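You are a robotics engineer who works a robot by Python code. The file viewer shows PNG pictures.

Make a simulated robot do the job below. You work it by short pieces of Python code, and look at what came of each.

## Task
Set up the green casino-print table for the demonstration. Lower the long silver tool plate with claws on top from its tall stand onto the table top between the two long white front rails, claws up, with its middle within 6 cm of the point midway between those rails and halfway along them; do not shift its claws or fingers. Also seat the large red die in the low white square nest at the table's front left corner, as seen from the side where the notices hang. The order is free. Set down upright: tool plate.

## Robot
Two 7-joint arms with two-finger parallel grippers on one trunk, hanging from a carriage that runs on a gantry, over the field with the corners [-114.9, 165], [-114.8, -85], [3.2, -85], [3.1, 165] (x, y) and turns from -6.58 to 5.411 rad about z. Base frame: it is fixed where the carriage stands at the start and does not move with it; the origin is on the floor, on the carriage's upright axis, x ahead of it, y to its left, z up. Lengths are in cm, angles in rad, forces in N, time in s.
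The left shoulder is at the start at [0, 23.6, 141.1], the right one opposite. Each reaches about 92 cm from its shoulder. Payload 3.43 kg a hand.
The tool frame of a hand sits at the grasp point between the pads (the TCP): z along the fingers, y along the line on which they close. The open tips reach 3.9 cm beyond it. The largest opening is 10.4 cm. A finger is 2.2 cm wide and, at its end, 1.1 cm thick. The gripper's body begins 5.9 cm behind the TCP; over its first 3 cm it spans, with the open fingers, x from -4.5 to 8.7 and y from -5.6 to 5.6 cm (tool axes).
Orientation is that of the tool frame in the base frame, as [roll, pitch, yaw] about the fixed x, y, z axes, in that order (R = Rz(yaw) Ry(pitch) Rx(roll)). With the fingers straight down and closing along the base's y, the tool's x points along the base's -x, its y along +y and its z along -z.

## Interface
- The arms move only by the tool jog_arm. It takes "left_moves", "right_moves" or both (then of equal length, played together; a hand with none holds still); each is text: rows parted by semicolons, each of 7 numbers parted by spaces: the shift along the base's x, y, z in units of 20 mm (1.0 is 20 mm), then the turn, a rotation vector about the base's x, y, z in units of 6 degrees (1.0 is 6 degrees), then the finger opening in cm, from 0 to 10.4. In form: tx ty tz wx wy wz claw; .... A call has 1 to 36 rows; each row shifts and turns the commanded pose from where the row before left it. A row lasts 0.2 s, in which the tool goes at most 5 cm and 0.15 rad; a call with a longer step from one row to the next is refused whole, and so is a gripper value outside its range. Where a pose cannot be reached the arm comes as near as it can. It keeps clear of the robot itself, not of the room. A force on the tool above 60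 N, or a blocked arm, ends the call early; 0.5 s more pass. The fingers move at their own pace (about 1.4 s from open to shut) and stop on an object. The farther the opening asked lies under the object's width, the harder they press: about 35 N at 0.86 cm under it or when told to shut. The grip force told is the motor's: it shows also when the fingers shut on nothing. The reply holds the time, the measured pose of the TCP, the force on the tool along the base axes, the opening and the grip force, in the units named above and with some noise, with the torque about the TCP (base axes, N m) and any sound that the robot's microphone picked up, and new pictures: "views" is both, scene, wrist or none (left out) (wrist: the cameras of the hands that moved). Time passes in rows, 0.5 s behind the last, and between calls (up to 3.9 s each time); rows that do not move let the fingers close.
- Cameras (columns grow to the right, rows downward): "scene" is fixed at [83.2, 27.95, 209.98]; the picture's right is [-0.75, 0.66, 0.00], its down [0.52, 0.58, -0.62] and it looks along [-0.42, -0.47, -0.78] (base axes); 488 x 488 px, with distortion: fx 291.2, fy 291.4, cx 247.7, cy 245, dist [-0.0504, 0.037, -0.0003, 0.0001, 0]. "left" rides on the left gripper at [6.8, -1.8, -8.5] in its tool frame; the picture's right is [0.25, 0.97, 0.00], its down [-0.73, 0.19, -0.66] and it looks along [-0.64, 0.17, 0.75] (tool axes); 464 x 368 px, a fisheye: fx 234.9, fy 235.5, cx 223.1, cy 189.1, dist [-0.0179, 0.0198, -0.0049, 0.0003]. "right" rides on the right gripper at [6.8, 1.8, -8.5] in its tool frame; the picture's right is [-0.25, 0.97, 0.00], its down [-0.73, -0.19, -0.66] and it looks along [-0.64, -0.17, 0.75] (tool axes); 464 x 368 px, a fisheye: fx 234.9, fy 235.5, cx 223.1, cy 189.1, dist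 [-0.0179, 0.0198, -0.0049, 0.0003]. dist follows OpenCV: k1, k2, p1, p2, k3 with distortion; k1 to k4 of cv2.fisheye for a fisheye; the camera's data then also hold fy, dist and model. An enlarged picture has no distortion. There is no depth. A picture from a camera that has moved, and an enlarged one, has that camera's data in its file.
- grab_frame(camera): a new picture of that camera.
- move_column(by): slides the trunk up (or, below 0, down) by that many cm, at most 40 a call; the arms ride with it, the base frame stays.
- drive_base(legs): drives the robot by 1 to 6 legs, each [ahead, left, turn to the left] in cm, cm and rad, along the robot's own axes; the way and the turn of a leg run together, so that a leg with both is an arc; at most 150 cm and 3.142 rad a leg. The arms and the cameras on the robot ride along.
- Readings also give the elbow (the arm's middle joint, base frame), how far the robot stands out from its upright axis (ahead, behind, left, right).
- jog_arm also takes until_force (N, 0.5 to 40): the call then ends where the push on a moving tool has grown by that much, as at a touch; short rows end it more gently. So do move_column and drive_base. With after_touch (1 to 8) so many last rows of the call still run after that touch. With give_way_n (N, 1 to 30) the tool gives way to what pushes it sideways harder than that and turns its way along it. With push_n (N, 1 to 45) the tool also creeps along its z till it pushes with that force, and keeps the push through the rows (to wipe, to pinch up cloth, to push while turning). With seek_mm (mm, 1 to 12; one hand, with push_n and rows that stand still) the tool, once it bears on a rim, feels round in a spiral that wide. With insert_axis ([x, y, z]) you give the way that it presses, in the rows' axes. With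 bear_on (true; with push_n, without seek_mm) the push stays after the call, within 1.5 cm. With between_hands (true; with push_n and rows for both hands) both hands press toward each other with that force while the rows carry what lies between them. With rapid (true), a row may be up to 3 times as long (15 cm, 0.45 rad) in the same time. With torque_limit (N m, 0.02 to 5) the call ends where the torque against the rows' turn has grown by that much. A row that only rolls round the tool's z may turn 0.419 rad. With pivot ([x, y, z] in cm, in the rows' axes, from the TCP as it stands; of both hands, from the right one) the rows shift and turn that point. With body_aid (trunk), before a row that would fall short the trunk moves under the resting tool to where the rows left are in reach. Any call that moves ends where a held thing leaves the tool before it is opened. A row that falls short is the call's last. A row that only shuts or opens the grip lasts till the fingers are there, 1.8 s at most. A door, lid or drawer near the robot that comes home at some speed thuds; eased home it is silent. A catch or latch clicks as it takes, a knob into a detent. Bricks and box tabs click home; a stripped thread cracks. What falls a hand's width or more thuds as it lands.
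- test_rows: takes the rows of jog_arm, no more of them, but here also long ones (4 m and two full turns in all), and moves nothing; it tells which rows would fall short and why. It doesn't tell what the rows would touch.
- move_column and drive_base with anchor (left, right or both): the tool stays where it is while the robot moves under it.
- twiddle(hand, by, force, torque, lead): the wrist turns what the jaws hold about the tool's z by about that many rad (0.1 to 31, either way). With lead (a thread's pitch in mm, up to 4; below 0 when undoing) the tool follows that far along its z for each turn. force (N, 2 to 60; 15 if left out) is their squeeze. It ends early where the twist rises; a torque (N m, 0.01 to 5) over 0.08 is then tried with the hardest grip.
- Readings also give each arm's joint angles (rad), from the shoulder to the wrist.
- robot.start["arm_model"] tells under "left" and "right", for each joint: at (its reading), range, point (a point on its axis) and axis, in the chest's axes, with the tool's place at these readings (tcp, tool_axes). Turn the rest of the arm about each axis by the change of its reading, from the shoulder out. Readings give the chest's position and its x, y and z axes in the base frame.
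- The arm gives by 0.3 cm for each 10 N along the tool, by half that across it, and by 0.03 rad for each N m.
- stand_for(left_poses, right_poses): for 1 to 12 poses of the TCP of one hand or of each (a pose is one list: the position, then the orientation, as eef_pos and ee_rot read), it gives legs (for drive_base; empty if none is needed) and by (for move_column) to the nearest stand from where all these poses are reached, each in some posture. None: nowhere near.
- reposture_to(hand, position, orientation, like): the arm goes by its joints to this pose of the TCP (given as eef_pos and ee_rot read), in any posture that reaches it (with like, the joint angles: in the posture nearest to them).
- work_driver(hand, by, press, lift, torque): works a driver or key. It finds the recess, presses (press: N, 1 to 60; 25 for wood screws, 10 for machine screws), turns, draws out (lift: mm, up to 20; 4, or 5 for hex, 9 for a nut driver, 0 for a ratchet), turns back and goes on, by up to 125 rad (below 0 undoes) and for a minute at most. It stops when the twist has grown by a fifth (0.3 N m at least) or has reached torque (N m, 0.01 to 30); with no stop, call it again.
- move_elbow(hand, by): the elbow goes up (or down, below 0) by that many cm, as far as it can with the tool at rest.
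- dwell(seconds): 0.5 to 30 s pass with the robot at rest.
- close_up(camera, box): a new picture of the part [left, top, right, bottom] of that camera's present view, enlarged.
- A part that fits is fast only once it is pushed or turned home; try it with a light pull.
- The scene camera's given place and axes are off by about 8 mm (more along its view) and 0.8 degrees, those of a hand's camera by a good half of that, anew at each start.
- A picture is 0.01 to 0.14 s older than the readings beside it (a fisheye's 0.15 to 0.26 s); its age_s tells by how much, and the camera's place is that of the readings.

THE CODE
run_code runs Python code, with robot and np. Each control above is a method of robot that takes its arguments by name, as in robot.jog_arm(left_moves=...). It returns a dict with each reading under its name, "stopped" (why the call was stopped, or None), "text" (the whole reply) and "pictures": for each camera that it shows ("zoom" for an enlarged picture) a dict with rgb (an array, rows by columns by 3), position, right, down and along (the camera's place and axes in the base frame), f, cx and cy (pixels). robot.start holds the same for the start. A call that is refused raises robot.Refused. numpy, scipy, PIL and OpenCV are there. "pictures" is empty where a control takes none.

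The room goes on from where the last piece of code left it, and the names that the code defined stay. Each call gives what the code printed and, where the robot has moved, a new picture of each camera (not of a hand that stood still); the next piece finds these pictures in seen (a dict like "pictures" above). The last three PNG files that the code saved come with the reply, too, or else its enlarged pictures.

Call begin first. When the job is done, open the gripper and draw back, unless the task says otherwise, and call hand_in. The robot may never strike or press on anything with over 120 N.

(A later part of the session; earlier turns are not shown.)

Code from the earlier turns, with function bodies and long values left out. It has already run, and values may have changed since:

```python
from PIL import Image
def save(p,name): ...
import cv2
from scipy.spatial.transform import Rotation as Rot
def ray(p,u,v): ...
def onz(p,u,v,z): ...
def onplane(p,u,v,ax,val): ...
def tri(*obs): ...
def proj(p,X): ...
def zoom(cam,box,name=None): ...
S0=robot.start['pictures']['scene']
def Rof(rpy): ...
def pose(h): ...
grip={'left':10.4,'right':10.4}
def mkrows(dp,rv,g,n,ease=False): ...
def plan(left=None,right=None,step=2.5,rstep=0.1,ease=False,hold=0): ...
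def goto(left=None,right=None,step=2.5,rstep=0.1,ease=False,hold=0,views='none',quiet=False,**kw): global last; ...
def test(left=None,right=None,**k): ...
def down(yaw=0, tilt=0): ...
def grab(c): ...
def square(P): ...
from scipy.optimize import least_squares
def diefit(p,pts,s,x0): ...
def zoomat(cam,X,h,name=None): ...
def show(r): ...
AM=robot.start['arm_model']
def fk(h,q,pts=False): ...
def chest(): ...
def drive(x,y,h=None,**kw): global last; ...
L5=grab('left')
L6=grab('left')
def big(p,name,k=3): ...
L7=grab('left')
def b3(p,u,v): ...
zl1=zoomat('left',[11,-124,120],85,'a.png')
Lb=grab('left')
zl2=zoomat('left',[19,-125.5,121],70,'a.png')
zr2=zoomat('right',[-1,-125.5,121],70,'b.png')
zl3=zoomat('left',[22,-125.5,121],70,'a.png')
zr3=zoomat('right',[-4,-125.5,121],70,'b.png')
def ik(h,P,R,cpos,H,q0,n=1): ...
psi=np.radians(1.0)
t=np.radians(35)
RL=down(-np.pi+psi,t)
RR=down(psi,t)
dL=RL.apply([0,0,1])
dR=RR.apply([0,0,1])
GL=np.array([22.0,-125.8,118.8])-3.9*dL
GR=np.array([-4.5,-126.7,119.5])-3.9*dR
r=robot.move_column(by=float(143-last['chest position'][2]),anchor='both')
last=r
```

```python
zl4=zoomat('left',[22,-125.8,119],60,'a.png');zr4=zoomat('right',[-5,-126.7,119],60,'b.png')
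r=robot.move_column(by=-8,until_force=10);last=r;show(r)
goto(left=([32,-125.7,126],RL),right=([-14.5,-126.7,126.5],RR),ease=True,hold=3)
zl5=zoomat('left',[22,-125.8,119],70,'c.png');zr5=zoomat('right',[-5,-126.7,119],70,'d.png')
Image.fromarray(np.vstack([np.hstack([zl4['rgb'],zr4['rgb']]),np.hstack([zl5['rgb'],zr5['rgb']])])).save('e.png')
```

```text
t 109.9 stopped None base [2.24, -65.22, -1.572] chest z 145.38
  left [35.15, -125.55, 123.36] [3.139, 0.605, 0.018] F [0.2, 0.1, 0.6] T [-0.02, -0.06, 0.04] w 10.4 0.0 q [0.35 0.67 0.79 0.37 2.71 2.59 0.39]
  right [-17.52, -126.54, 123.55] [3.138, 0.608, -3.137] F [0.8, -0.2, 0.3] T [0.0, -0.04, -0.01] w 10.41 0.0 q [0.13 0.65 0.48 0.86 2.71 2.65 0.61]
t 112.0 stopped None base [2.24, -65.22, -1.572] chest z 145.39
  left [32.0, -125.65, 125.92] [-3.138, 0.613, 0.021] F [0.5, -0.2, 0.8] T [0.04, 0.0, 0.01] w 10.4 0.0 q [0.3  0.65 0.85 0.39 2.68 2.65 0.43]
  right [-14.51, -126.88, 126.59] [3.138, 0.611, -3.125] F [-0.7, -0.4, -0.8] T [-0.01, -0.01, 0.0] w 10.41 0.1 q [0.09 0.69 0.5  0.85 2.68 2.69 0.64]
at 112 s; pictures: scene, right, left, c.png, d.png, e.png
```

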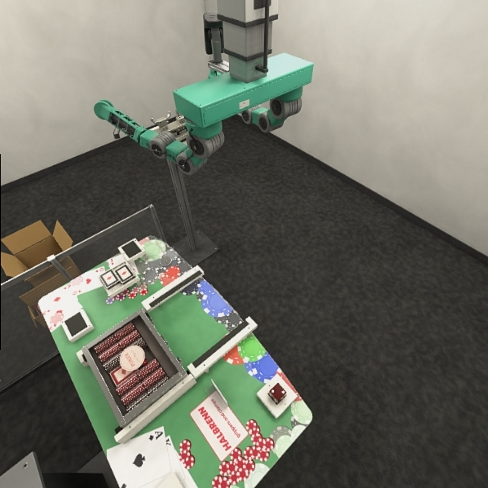

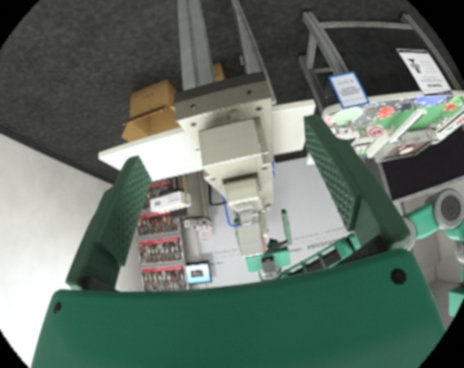

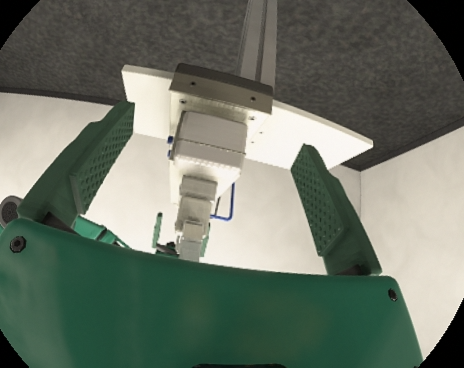

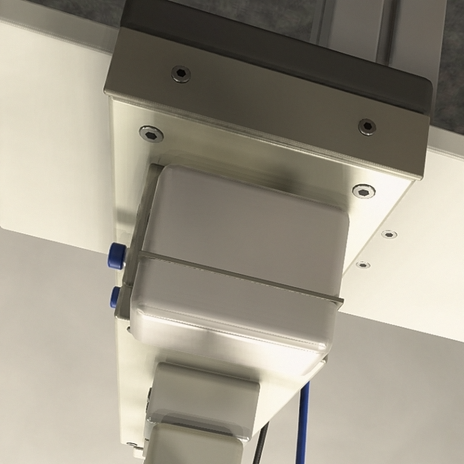

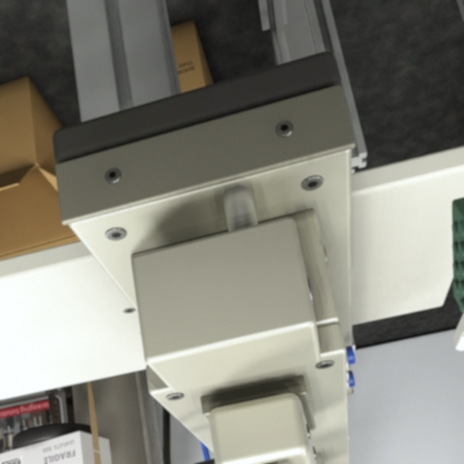

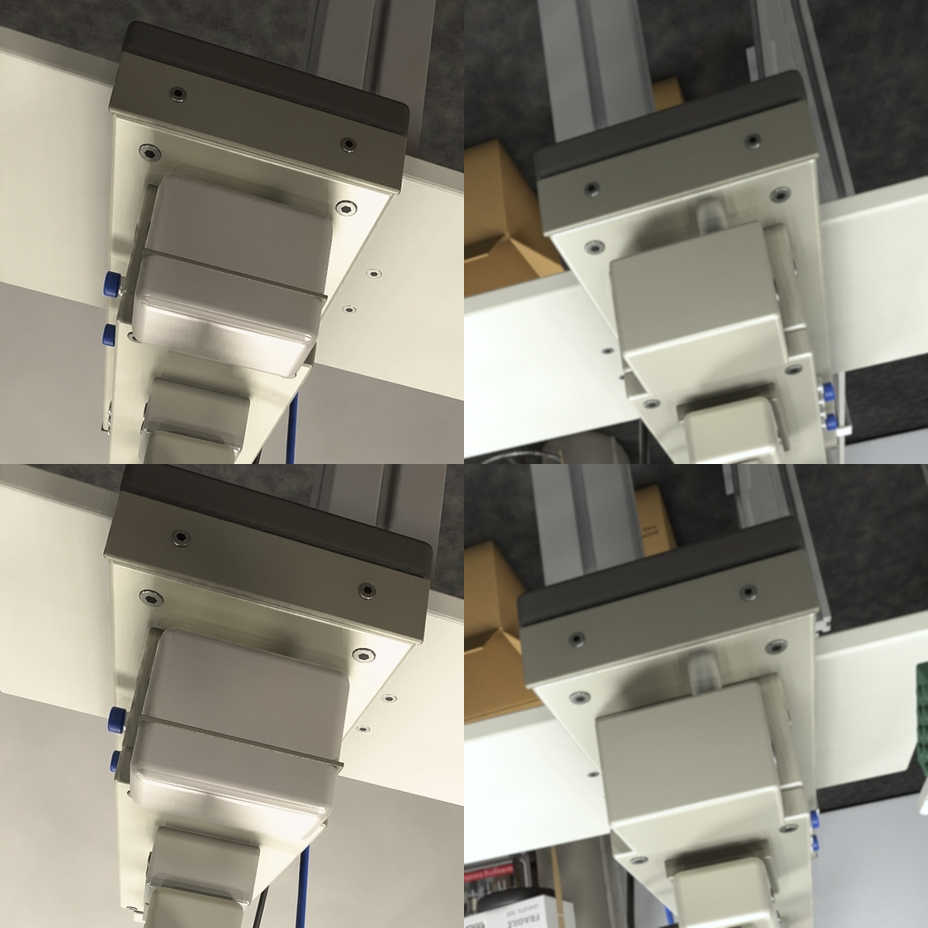

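```python
print('LEFT')
for nm,a,b,c in [('top screw F',(180,108),(149,153),(151,134)),('top screw B',(337,141),(346,208),(364,191)),('end screw F',(202,67),(178,94),(181,74)),('end screw B',(336,96),(349,145),(367,127)),('seam F',(180,181),(144,249),(140,251)),('seam B',(330,209),(327,298),(344,301)),('base top F',(151,80),(109,109),(104,92)),('base top B',(379,128),(400,193),(423,178)),('base bot F',(161,19),(129,19),(126,-8)),('base bot B',(380,66),(409,105),(433,81))]:
    print(nm,tri((zl3,*a),(zl4,*b),(zl5,*c)))
print('RIGHT')
for nm,a,b,c in [('top screw F',(261,131),(316,195),(313,183)),('top screw B',(110,163),(130,247),(116,233)),('end screw F',(238,91),(289,141),(285,128)),('end screw B',(111,121),(127,189),(113,175)),('blk bot F',(239,152),(296,221),(294,216)),('blk bot B',(118,175),(146,262),(132,256)),('blk top F',(250,224),(316,314),(315,322)),('blk top B',(120,250),(160,352),(147,360)),('bridge screw F',(269,269),(330,370),(325,365)),('base top F',(289,104),(354,156),(354,146)),('base top B',(71,152),(79,234),(62,222)),('base bot F',(281,43),(336,70),(332,52))]:
    print(nm,tri((zr3,*a),(zr4,*b),(zr5,*c)))
```

```text
LEFT
top screw F (array([  22.01, -122.1 ,  115.42]), [0.11, 0.11, 0.06])
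top screw B (array([  22.66, -129.41,  115.87]), [0.07, 0.12, 0.1])
end screw F (array([  23.43, -122.72,  113.97]), [0.09, 0.08, 0.06])
end screw B (array([  24.02, -128.86,  114.44]), [0.08, 0.11, 0.07])
seam F (array([  23.93, -122.68,  120.51]), [0.08, 0.09, 0.05])
seam B (array([  24.49, -128.71,  120.84]), [0.1, 0.15, 0.08])
base top F (array([  23.79, -120.66,  115.65]), [0.1, 0.1, 0.03])
base top B (array([  24.08, -130.92,  115.79]), [0.08, 0.13, 0.09])
base bot F (array([  23.16, -120.47,  111.32]), [0.06, 0.02, 0.04])
base bot B (array([  24.24, -130.85,  112.17]), [0.07, 0.14, 0.08])
RIGHT
top screw F (array([  -4.08, -123.36,  116.4 ]), [0.06, 0.03, 0.06])
top screw B (array([  -4.31, -130.44,  116.65]), [0.1, 0.05, 0.07])
end screw F (array([  -5.61, -123.99,  115.14]), [0.05, 0.05, 0.06])
end screw B (array([  -5.39, -130.  ,  115.09]), [0.08, 0.01, 0.08])
blk bot F (array([  -5.78, -124.31,  118.5 ]), [0.01, 0.04, 0.04])
blk bot B (array([  -6.06, -129.55,  118.71]), [0.1, 0.05, 0.08])
blk top F (array([  -6.08, -124.3 ,  122.23]), [0.05, 0.05, 0.09])
blk top B (array([  -6.38, -129.45,  122.44]), [0.04, 0.03, 0.06])
bridge screw F (array([  -2.19, -124.09,  122.35]), [0.1, 0.08, 0.09])
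base top F (array([  -5.28, -121.92,  116.19]), [0.05, 0.06, 0.08])
base top B (array([  -5.46, -131.96,  116.46]), [0.13, 0.04, 0.1])
base bot F (array([  -4.02, -121.7 ,  111.33]), [0.02, 0.07, 0.09])
at 112 s; pictures: none, as the robot has not moved
```

```python
psi=np.radians(1.7)
RL=down(-np.pi+psi,t);RR=down(psi,t)
dL=RL.apply([0,0,1]);dR=RR.apply([0,0,1])
GL=np.array([22.2,-125.8,118.8])-3.9*dL;GR=np.array([-4.1,-126.8,119.4])-3.9*dR
r=robot.move_column(by=-2,anchor='both');last=r;show(r)
test(left=(GL,RL),right=(GR,RR))
goto(left=(GL-4*dL,RL),right=(GR-4*dR,RR),step=0.6,hold=2,until_force=5)
```

```text
t 113.2 stopped None base [2.24, -65.22, -1.572] chest z 143.95
  left [32.02, -125.64, 125.96] [-3.138, 0.613, 0.021] F [0.0, -0.5, -0.2] T [0.0, 0.01, 0.0] w 10.4 0.2 q [0.3  0.67 0.86 0.38 2.65 2.7  0.4 ]
  right [-14.66, -126.68, 126.59] [3.138, 0.609, -3.126] F [0.8, -0.4, 0.8] T [-0.01, -0.01, 0.01] w 10.41 0.0 q [0.09 0.72 0.5  0.85 2.63 2.75 0.6 ]
every row is in reach
t 116.2 stopped None base [2.24, -65.22, -1.572] chest z 143.95
  left [26.78, -125.68, 125.31] [-3.136, 0.612, 0.032] F [1.0, 0.1, 0.0] T [0.03, -0.04, 0.02] w 10.4 0.0 q [0.22 0.58 0.86 0.52 2.7  2.66 0.54]
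  right [-8.64, -127.08, 125.78] [-3.137, 0.615, -3.113] F [-1.0, 0.0, 0.0] T [0.05, -0.01, -0.02] w 10.41 0.1 q [-0.01  0.73  0.41  0.92  2.75  2.6   0.79]
at 116 s; pictures: scene, right, left
```

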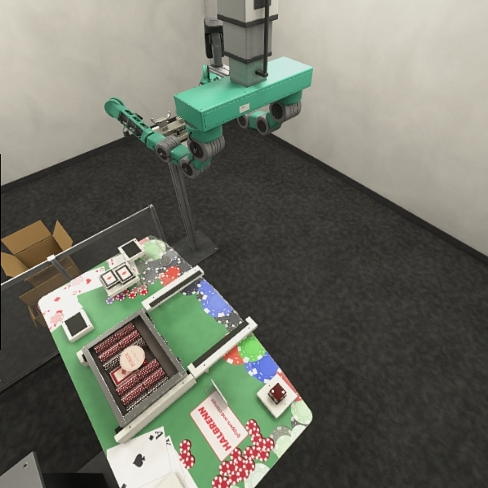

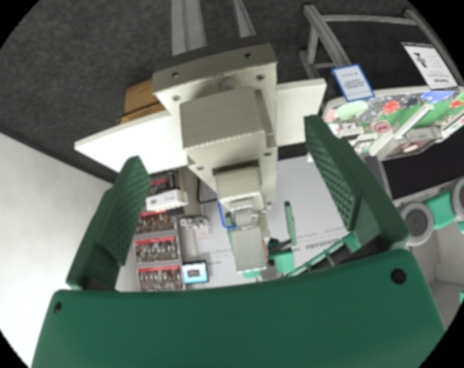

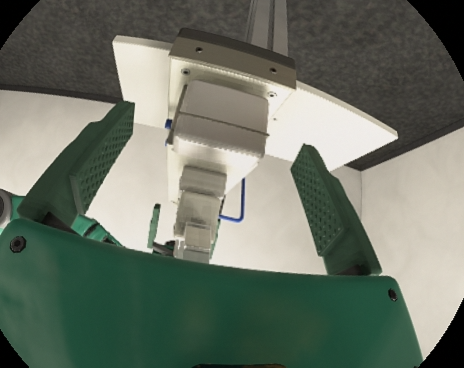

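```python
goto(left=(GL,RL,8.5),right=(GR,RR,8.0),step=0.5,hold=2,until_force=5)
zl6=zoom('left',[110,20,350,260],'a.png');zr6=zoom('right',[110,20,350,260],'b.png')
print(GL,GR)
```

```text
t 118.5 stopped None base [2.24, -65.22, -1.572] chest z 143.95
  left [24.32, -125.74, 121.96] [3.14, 0.605, 0.029] F [-0.4, -0.2, 0.1] T [0.02, 0.0, 0.01] w 8.49 0.0 q [0.18 0.52 0.81 0.61 2.77 2.55 0.64]
  right [-6.19, -126.8, 122.71] [3.139, 0.608, -3.109] F [-0.1, 0.7, 0.3] T [0.0, -0.02, -0.01] w 8.01 0.0 q [-0.05  0.71  0.37  0.94  2.81  2.5   0.87]
[  24.44 -125.73  121.99] [  -6.34 -126.87  122.59]
at 119 s; pictures: scene, right, left, a.png, b.png
```

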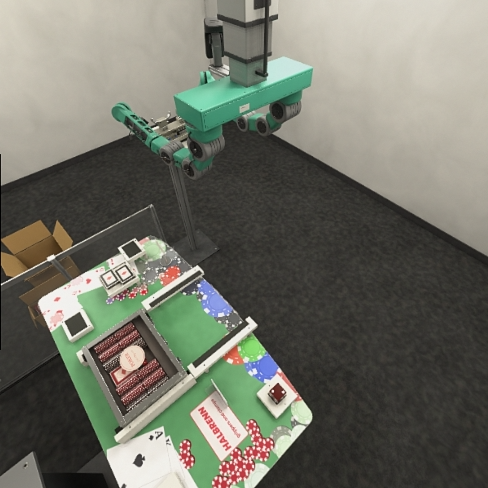

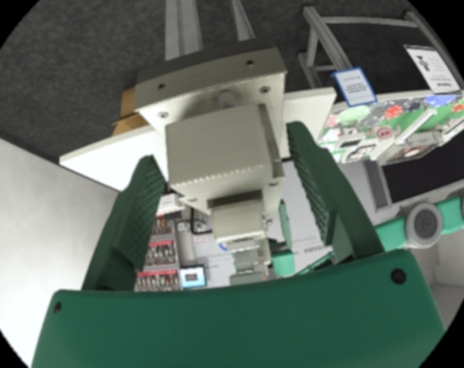

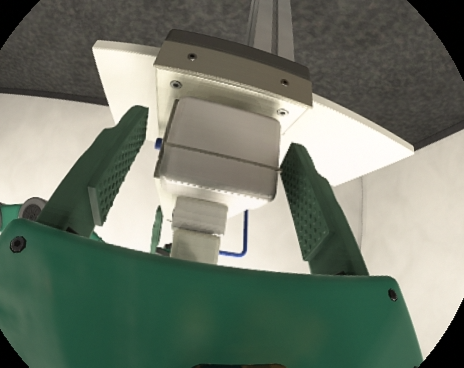

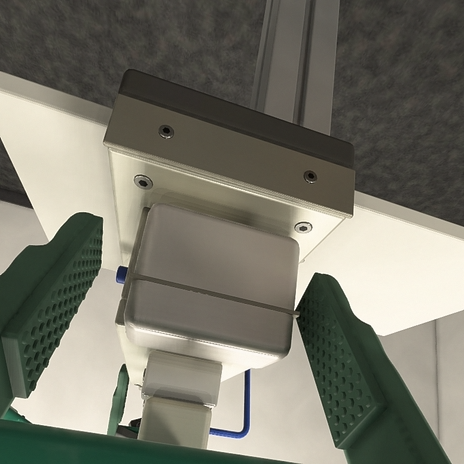

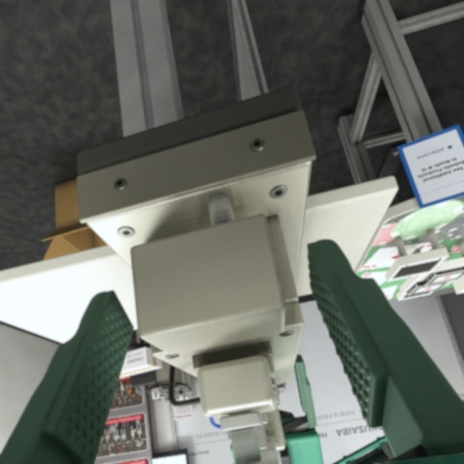

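```python
def intool(h,p,u,v,y):
    P,R=pose(h);o,d=ray(p,u,v);o=R.inv().apply(o-P);d=R.inv().apply(d);return o+d*(y-o[1])/d[1]
def totool(h,X):
    P,R=pose(h);return R.inv().apply(np.array(X)-P)
print('L tips',intool('left',zl6,103,218,-4.25),intool('left',zl6,100,268,-4.25),intool('left',zl6,317,274,4.25),intool('left',zl6,298,314,4.25))
for nm,a,b,c in [('seam F',(144,249),(140,251),(131,277)),('seam B',(327,298),(344,301),(299,314)),('top screw F',(149,153),(151,134),(143,182)),('top screw B',(346,208),(364,191),(303,228)),('end F',(178,94),(181,74),(167,132)),('end B',(349,145),(367,127),(310,177))]:
    X,e=tri((zl4,*a),(zl5,*b),(zl6,*c));print(nm,X,e,totool('left',X))
print('R tips',intool('right',zr6,113,292,-4),intool('right',zr6,133,330,-4),intool('right',zr6,308,244,4),intool('right',zr6,311,287,4))
for nm,a,b,c in [('bot F',(296,221),(294,216),(264,214)),('bot B',(146,262),(132,256),(131,246)),('top F',(316,314),(315,322),(282,306)),('top B',(160,352),(147,360),(140,336)),('bridge screw F',(330,370),(325,365),(286,333)),('end F',(289,141),(285,128),(258,146)),('end B',(127,189),(113,175),(121,184))]:
    X,e=tri((zr4,*a),(zr5,*b),(zr6,*c));print(nm,X,e,totool('right',X))
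```

```text
L tips [ 2.14 -4.25  1.77] [ 0.42 -4.25  1.59] [1.02 4.25 3.92] [-1.05  4.25  3.74]
seam F [  23.89 -122.66  120.55] [0.03, 0.08, 0.06] [ 0.52 -3.09  1.35]
seam B [  24.   -128.86  120.6 ] [0.12, 0.08, 0.05] [0.43 3.1  1.35]
top screw F [  22.05 -122.08  115.46] [0.09, 0.08, 0.11] [ 1.92 -3.73  6.57]
top screw B [  22.44 -129.48  115.72] [0.12, 0.09, 0.06] [1.92 3.67 6.27]
end F [  24.18 -122.74  114.63] [0.11, 0.07, 0.07] [ 4.13 -3.01  6.06]
end B [  24.13 -128.82  114.54] [0.11, 0.08, 0.08] [3.99 3.06 6.27]
R tips [ 0.98 -4.    2.62] [-1.01 -4.    2.55] [0.27 4.   4.13] [-1.9   4.    4.21]
bot F [  -5.62 -124.31  118.37] [0.05, 0.05, 0.06] [1.95 2.46 3.94]
bot B [  -5.94 -129.61  118.62] [0.07, 0.06, 0.08] [ 2.2  -2.82  3.44]
top F [  -5.74 -124.34  122.09] [0.11, 0.04, 0.07] [-0.08  2.44  0.82]
top B [  -6.18 -129.51  122.34] [0.04, 0.07, 0.03] [ 0.28 -2.71  0.25]
bridge screw F [  -1.24 -124.08  122.  ] [0.06, 0.08, 0.03] [-3.73  2.54  3.47]
end F [  -5.61 -124.    115.18] [0.05, 0.05, 0.01] [3.75 2.77 6.57]
end B [  -5.54 -129.98  115.22] [0.02, 0.06, 0.04] [ 3.83 -3.22  6.45]
at 119 s; pictures: none, as the robot has not moved
```

```python
def rows(h,dp,n,g=None,rv=(0,0,0)):
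    return mkrows(np.array(dp,float),np.array(rv,float),grip[h] if g is None else g,n)
def both(dl,dr=None,n=5,hold=0,g=None,ease=False,**kw):
    global last
    dr=dl if dr is None else dr
    if g is not None: grip['left'],grip['right']=g
    a={h+'_moves':'; '.join(mkrows(np.array(d,float),np.zeros(3),grip[h],n,ease)+rows(h,(0,0,0),1)*hold) for h,d in (('left',dl),('right',dr))}
    r=robot.jog_arm(**a,**kw);last=r;show(r);return r
both((0,-0.18,0),(0,0.12,0),n=2,hold=1,g=(7.3,6.5))
both((0,0,0),n=1,hold=6,g=(0,0))
```

```text
t 119.8 stopped None base [2.24, -65.22, -1.572] chest z 143.95
  left [24.48, -126.0, 121.91] [3.134, 0.612, 0.023] F [-1.0, 1.1, -0.3] T [0.0, -0.01, 0.0] w 7.26 0.1 q [0.18 0.53 0.8  0.61 2.79 2.54 0.64]
  right [-6.14, -126.69, 122.71] [3.139, 0.608, -3.109] F [0.6, -0.5, -0.1] T [0.01, -0.01, 0.0] w 6.47 0.1 q [-0.05  0.7   0.38  0.94  2.81  2.5   0.87]
t 121.9 stopped None base [2.24, -65.22, -1.572] chest z 143.95
  left [24.48, -126.03, 121.88] [3.139, 0.61, 0.024] F [-0.6, -5.9, -1.1] T [0.09, 0.01, -0.02] w 6.01 33.5 q [0.18 0.53 0.8  0.6  2.78 2.54 0.64]
  right [-6.13, -126.74, 122.66] [3.139, 0.609, -3.114] F [1.7, -2.0, -0.7] T [0.01, -0.04, -0.03] w 5.4 34.0 q [-0.05  0.7   0.38  0.95  2.81  2.5   0.88]
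at 122 s; pictures: scene, right, left
```

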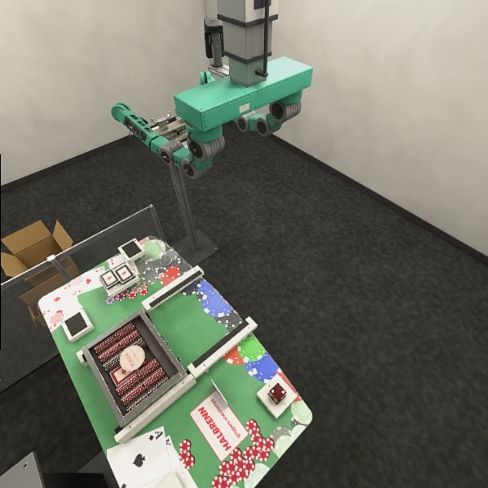

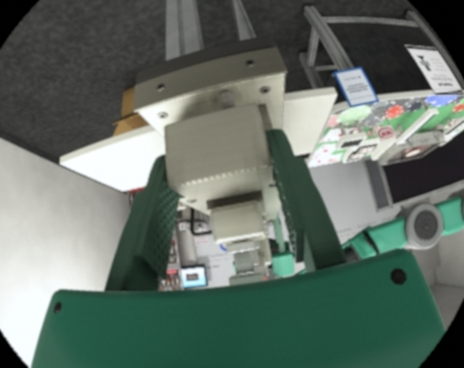

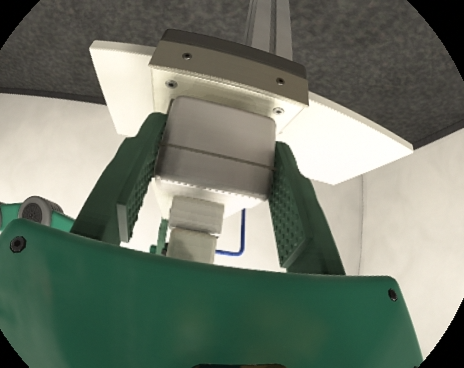

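```python
gL0=zoom('left',[110,20,350,260]);gR0=zoom('right',[110,20,350,260])
P0=(pose('left'),pose('right'))
r=robot.move_column(by=2,until_force=35);last=r;show(r)
r=robot.dwell(seconds=1.5);last=r;show(r)
def cmp(name='a.png'):
    a=zoom('left',[110,20,350,260]);b=zoom('right',[110,20,350,260])
    Image.fromarray(np.vstack([np.hstack([gL0['rgb'],gR0['rgb']]),np.hstack([a['rgb'],b['rgb']])])).save(name);return a,b
_=cmp()
```

```text
t 124.0 stopped None base [2.24, -65.22, -1.572] chest z 145.72
  left [24.44, -125.57, 123.67] [-3.138, 0.607, 0.029] F [-0.4, 0.2, -16.4] T [0.09, -0.07, 0.08] w 6.01 33.4 q [0.18 0.53 0.82 0.59 2.78 2.54 0.64]
  right [-6.13, -126.44, 124.37] [3.139, 0.604, -3.118] F [1.6, -0.1, -16.6] T [-0.09, 0.13, -0.14] w 5.4 33.8 q [-0.05  0.69  0.39  0.95  2.81  2.5   0.88]
t 125.5 stopped None base [2.24, -65.22, -1.572] chest z 145.72
  left [24.42, -125.59, 123.69] [-3.139, 0.607, 0.029] F [-1.4, -0.4, -16.2] T [0.11, -0.04, 0.03] w 6.01 33.9 q [0.18 0.53 0.82 0.59 2.78 2.54 0.64]
  right [-6.15, -126.45, 124.4] [3.138, 0.607, -3.113] F [1.2, 0.4, -17.2] T [-0.1, 0.09, -0.14] w 5.4 33.8 q [-0.05  0.69  0.39  0.95  2.81  2.5   0.88]
at 126 s; pictures: scene, right, left, a.png
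```

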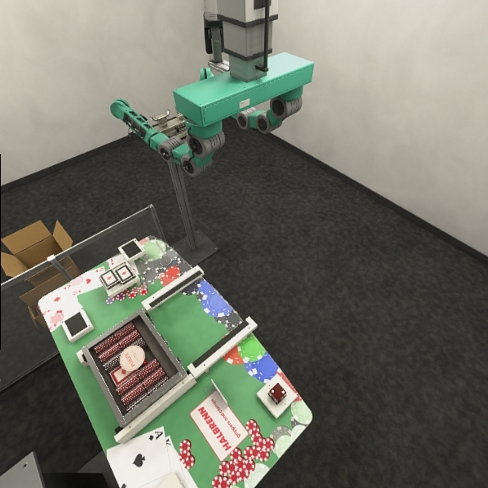

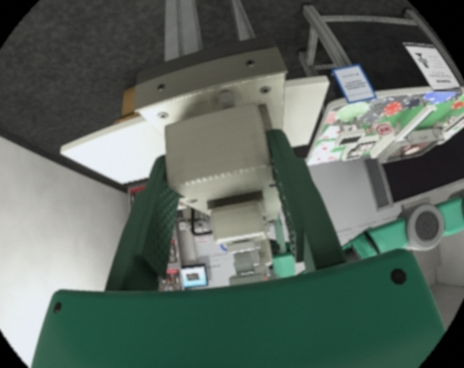

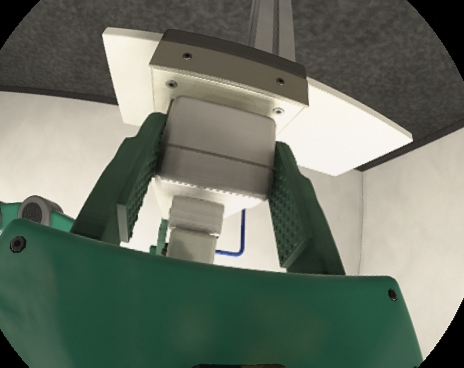

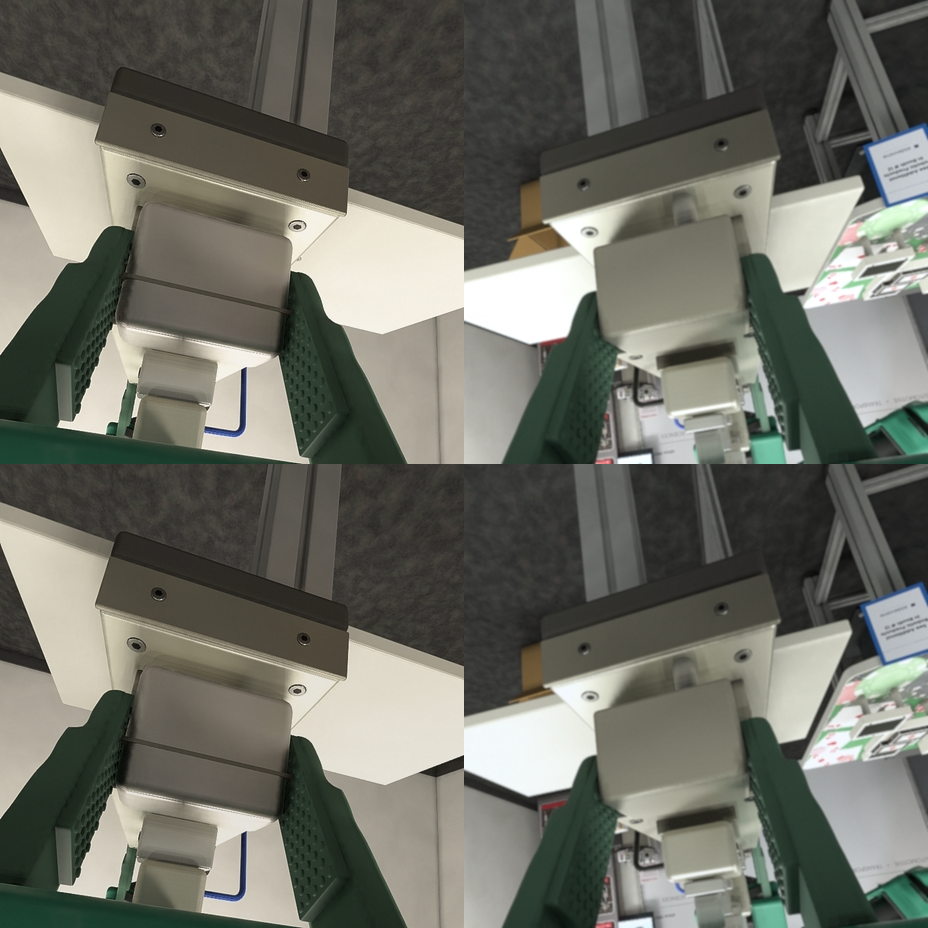

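```python
r=robot.move_column(by=3,until_force=20);last=r;show(r)
drive(0,-36.2,until_force=25)
_=cmp()
```

```text
t 128.0 stopped None base [2.24, -65.22, -1.572] chest z 148.73
  left [24.3, -125.58, 126.72] [-3.139, 0.608, 0.03] F [-0.6, -0.2, -17.5] T [0.13, -0.07, 0.08] w 6.01 34.1 q [0.18 0.53 0.82 0.58 2.77 2.54 0.64]
  right [-6.15, -126.49, 127.32] [3.137, 0.607, -3.116] F [1.2, -0.5, -17.2] T [-0.17, 0.18, -0.24] w 5.4 33.7 q [-0.05  0.69  0.39  0.94  2.81  2.5   0.88]
t 134.3 stopped None base [-0.66, -36.28, -1.567] chest z 148.72
  left [22.26, -96.71, 126.74] [-3.138, 0.608, 0.035] F [-1.1, 0.5, -17.9] T [0.15, -0.15, 0.03] w 6.01 33.8 q [0.18 0.53 0.82 0.58 2.77 2.54 0.64]
  right [-8.25, -97.46, 127.41] [3.136, 0.608, -3.11] F [0.9, -0.5, -16.6] T [-0.15, 0.17, -0.23] w 5.4 34.1 q [-0.05  0.69  0.39  0.94  2.81  2.5   0.88]
at 134 s; pictures: scene, right, left, a.png
```

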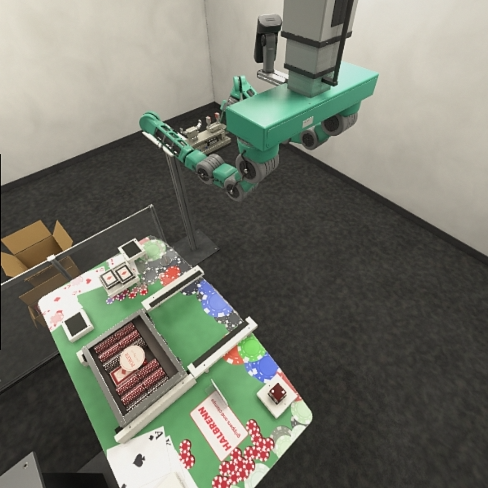

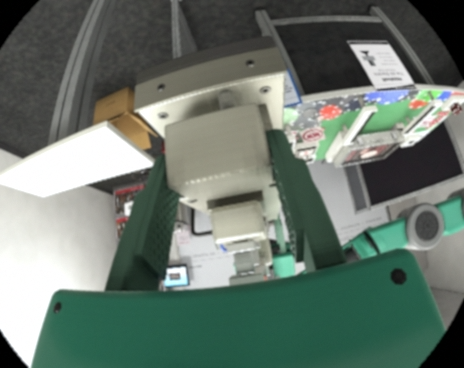

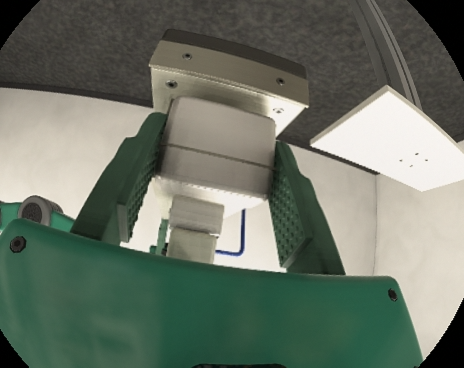

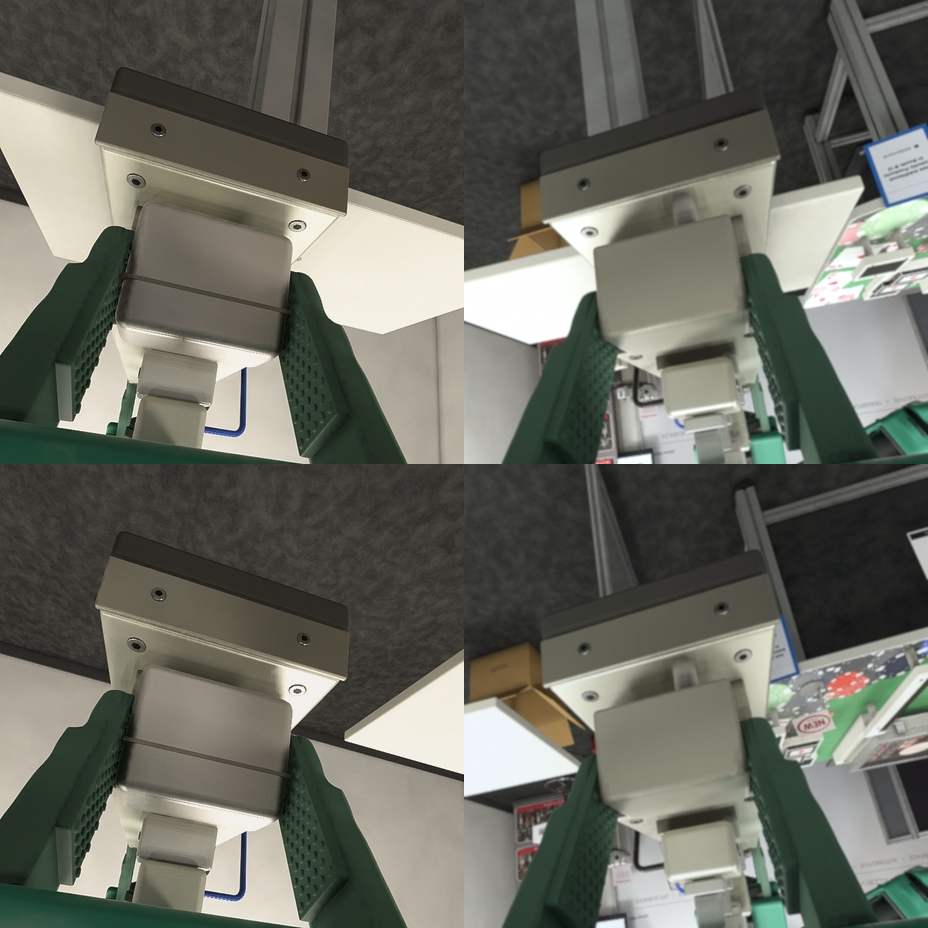

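```python
r=robot.drive_base(legs=[[0,0,1.546]],until_force=30);last=r;show(r)
r=robot.dwell(seconds=1);last=r;show(r)
_=cmp()
```

```text
t 146.8 stopped None base [-0.88, -36.52, -0.044] chest z 148.78
  left [61.03, -16.84, 126.66] [-3.14, 0.605, 1.556] F [-0.9, -1.6, -16.9] T [0.12, 0.07, 0.12] w 6.01 33.6 q [0.18 0.52 0.82 0.58 2.77 2.54 0.64]
  right [60.3, -47.25, 127.34] [3.138, 0.608, -1.587] F [0.9, 1.3, -16.9] T [-0.18, -0.11, -0.27] w 5.4 34.1 q [-0.05  0.69  0.39  0.94  2.81  2.5   0.88]
t 147.8 stopped None base [-0.88, -36.52, -0.046] chest z 148.78
  left [61.0, -16.85, 126.66] [3.14, 0.604, 1.552] F [0.1, 0.1, -16.9] T [0.16, 0.01, 0.14] w 6.01 33.9 q [0.18 0.52 0.83 0.59 2.78 2.54 0.65]
  right [60.3, -47.25, 127.33] [3.141, 0.607, -1.586] F [0.7, 0.6, -16.5] T [-0.19, 0.03, -0.25] w 5.4 34.1 q [-0.05  0.69  0.39  0.94  2.82  2.49  0.88]
at 148 s; pictures: scene, right, left, a.png
```

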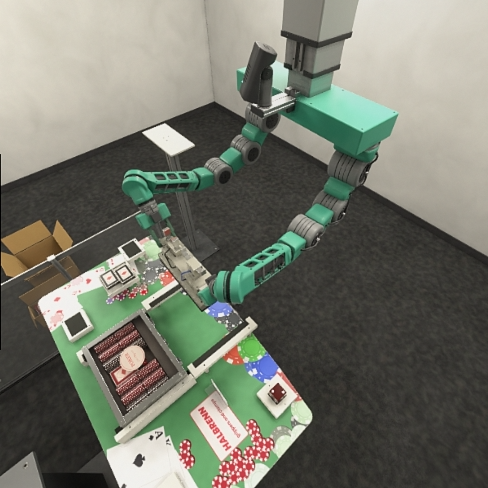

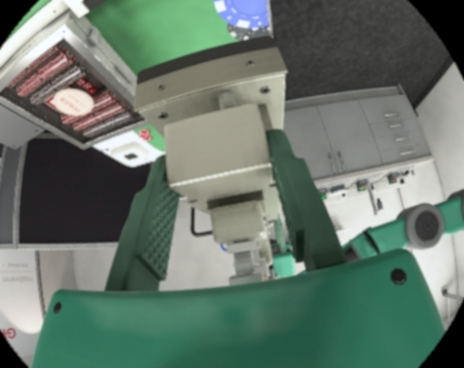

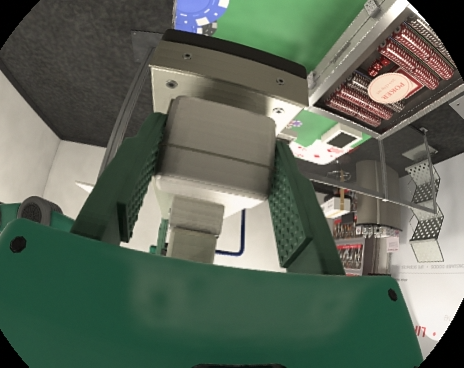

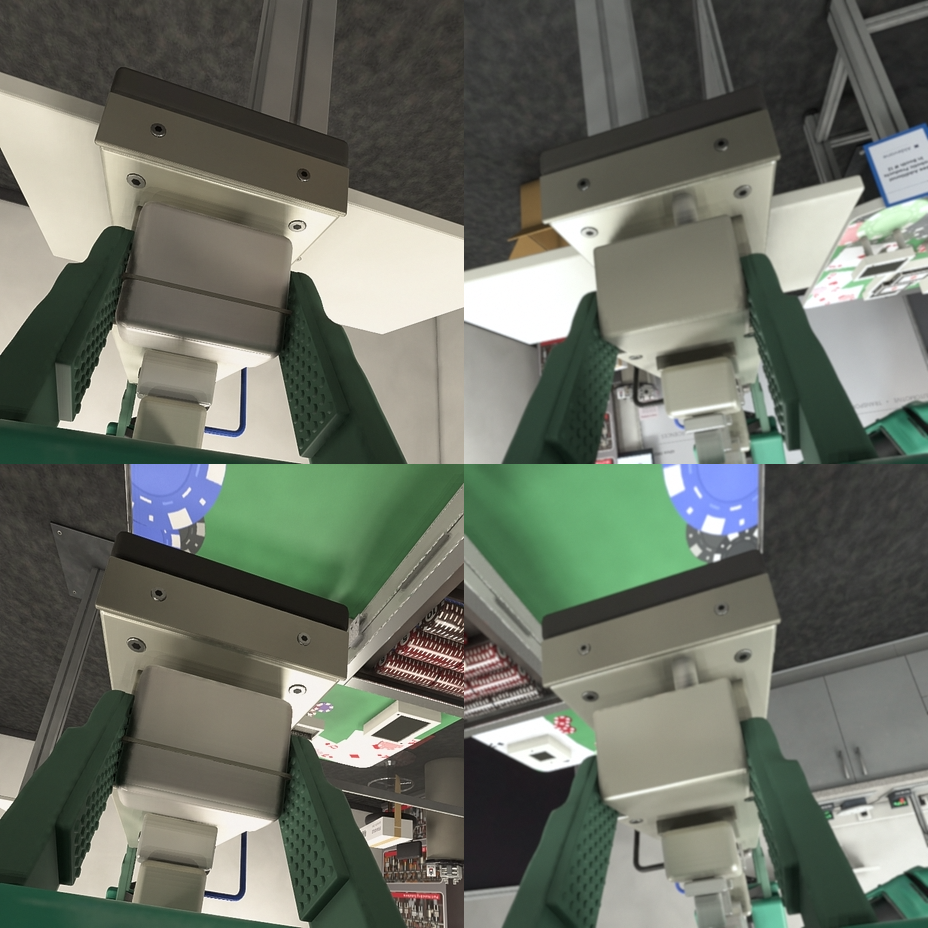

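```python
print('sign base',tri(b3(L5,33,133),b3(L7,36,263)),onz(*b3(L7,36,263),86.3))
print('card nest corner',tri(b3(L5,52,378),b3(L6,74,370)),onz(*b3(L5,52,378),93))
r=robot.drive_base(legs=[[0,0,0.024]],until_force=20);last=r;show(r)
zq=zoom('scene',[100,215,210,325],'a.png')
Image.fromarray(S0['rgb'][215:325,100:210]).resize((880,880),Image.LANCZOS).save('b.png')
```

```text
sign base (array([ 58.16, -71.8 ,  83.75]), [0.03, 0.03]) [ 57.08 -68.93  86.3 ]
card nest corner (array([ 70.78, -59.85,  95.56]), [0.27, 0.27]) [ 72.4 -63.   93. ]
t 148.8 stopped None base [-0.33, -36.26, -0.023] chest z 148.78
  left [60.53, -15.54, 126.69] [3.139, 0.605, 1.577] F [-0.7, -0.3, -16.1] T [0.18, 0.01, 0.2] w 6.01 34.3 q [0.18 0.52 0.83 0.59 2.78 2.54 0.65]
  right [60.64, -45.99, 127.39] [3.141, 0.607, -1.56] F [0.1, 0.3, -16.8] T [-0.21, 0.0, -0.3] w 5.4 33.5 q [-0.05  0.69  0.39  0.94  2.82  2.49  0.87]
at 149 s; pictures: scene, right, left, a.png, b.png
```

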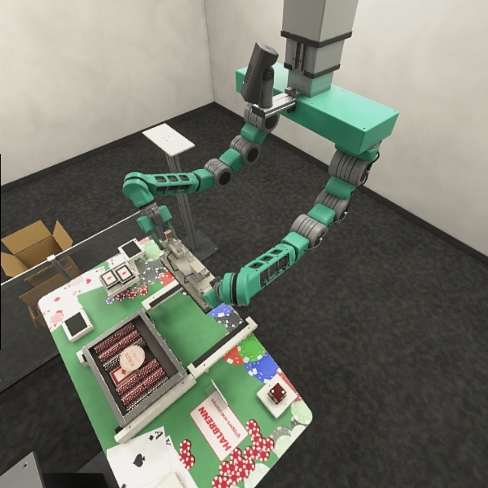

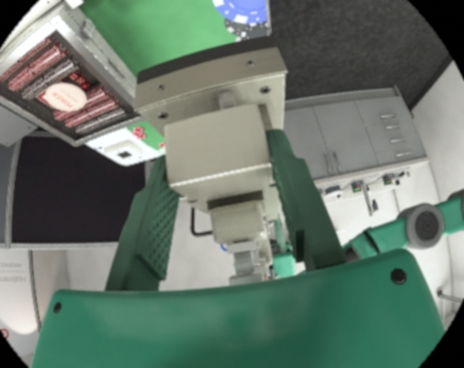

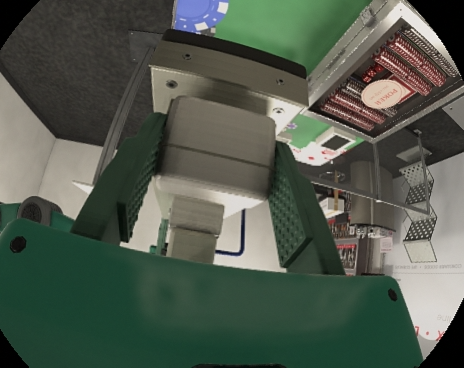

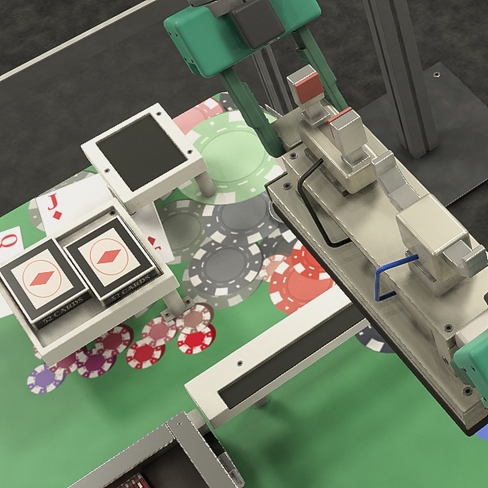

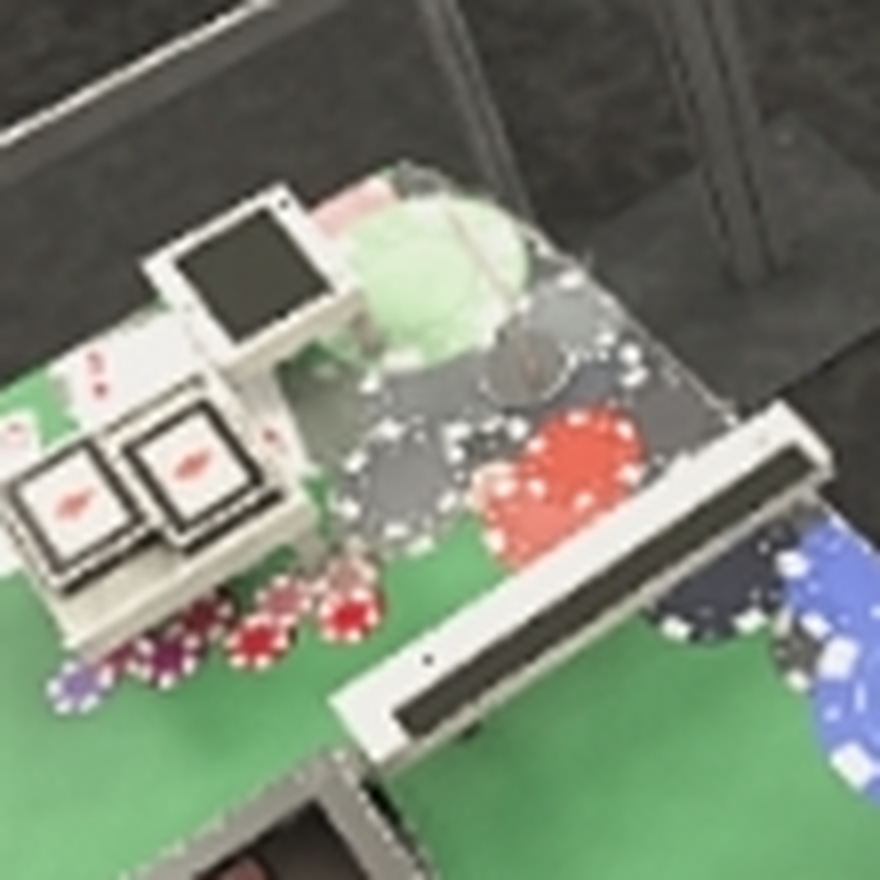

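```python
for uv in [(515,305),(450,200)]: print(onplane(S0,100+uv[0]/8,215+uv[1]/8,0,56.5))
r=robot.drive_base(legs=[[2.6,1.3,0]],until_force=20);last=r;show(r)
r=robot.move_column(by=-18,until_force=8);last=r;show(r)
r=robot.dwell(seconds=1);last=r;show(r)
Ld=grab('left');Rd=grab('right')
big(Ld,'a.png');big(Rd,'b.png')
zq=zoom('scene',[135,245,275,385],'c.png')
```

```text
[ 56.5  -64.23  95.28]
[ 56.5  -69.48 100.73]
t 150.2 stopped None base [2.32, -35.01, -0.028] chest z 148.63
  left [63.09, -14.24, 126.53] [3.139, 0.605, 1.578] F [-1.0, -1.7, -16.8] T [0.13, -0.01, 0.2] w 6.01 33.8 q [0.18 0.51 0.83 0.59 2.78 2.54 0.65]
  right [63.34, -44.71, 127.22] [3.141, 0.607, -1.56] F [0.0, 1.8, -17.3] T [-0.2, 0.03, -0.22] w 5.4 33.7 q [-0.05  0.69  0.39  0.94  2.82  2.49  0.87]
t 162.1 stopped None base [2.33, -35.01, -0.028] chest z 130.82
  left [63.03, -14.21, 108.71] [3.139, 0.605, 1.578] F [0.4, -2.6, -16.0] T [0.15, -0.01, 0.24] w 6.01 34.2 q [0.18 0.52 0.8  0.63 2.77 2.54 0.65]
  right [63.2, -44.79, 109.29] [-3.14, 0.607, -1.558] F [-0.4, 2.8, -15.8] T [-0.23, -0.04, -0.18] w 5.4 33.4 q [-0.05  0.7   0.36  0.96  2.82  2.49  0.87]
t 163.1 stopped None base [2.33, -35.01, -0.028] chest z 130.82
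  left [63.03, -14.22, 108.68] [3.139, 0.605, 1.578] F [0.4, -2.8, -16.0] T [0.16, 0.04, 0.21] w 6.01 34.3 q [0.18 0.52 0.8  0.63 2.77 2.54 0.65]
  right [63.21, -44.8, 109.27] [-3.14, 0.607, -1.558] F [0.7, 3.0, -17.1] T [-0.19, -0.05, -0.19] w 5.4 34.1 q [-0.05  0.7   0.36  0.96  2.82  2.49  0.87]
at 163 s; pictures: scene, right, left, a.png, b.png, c.png
```

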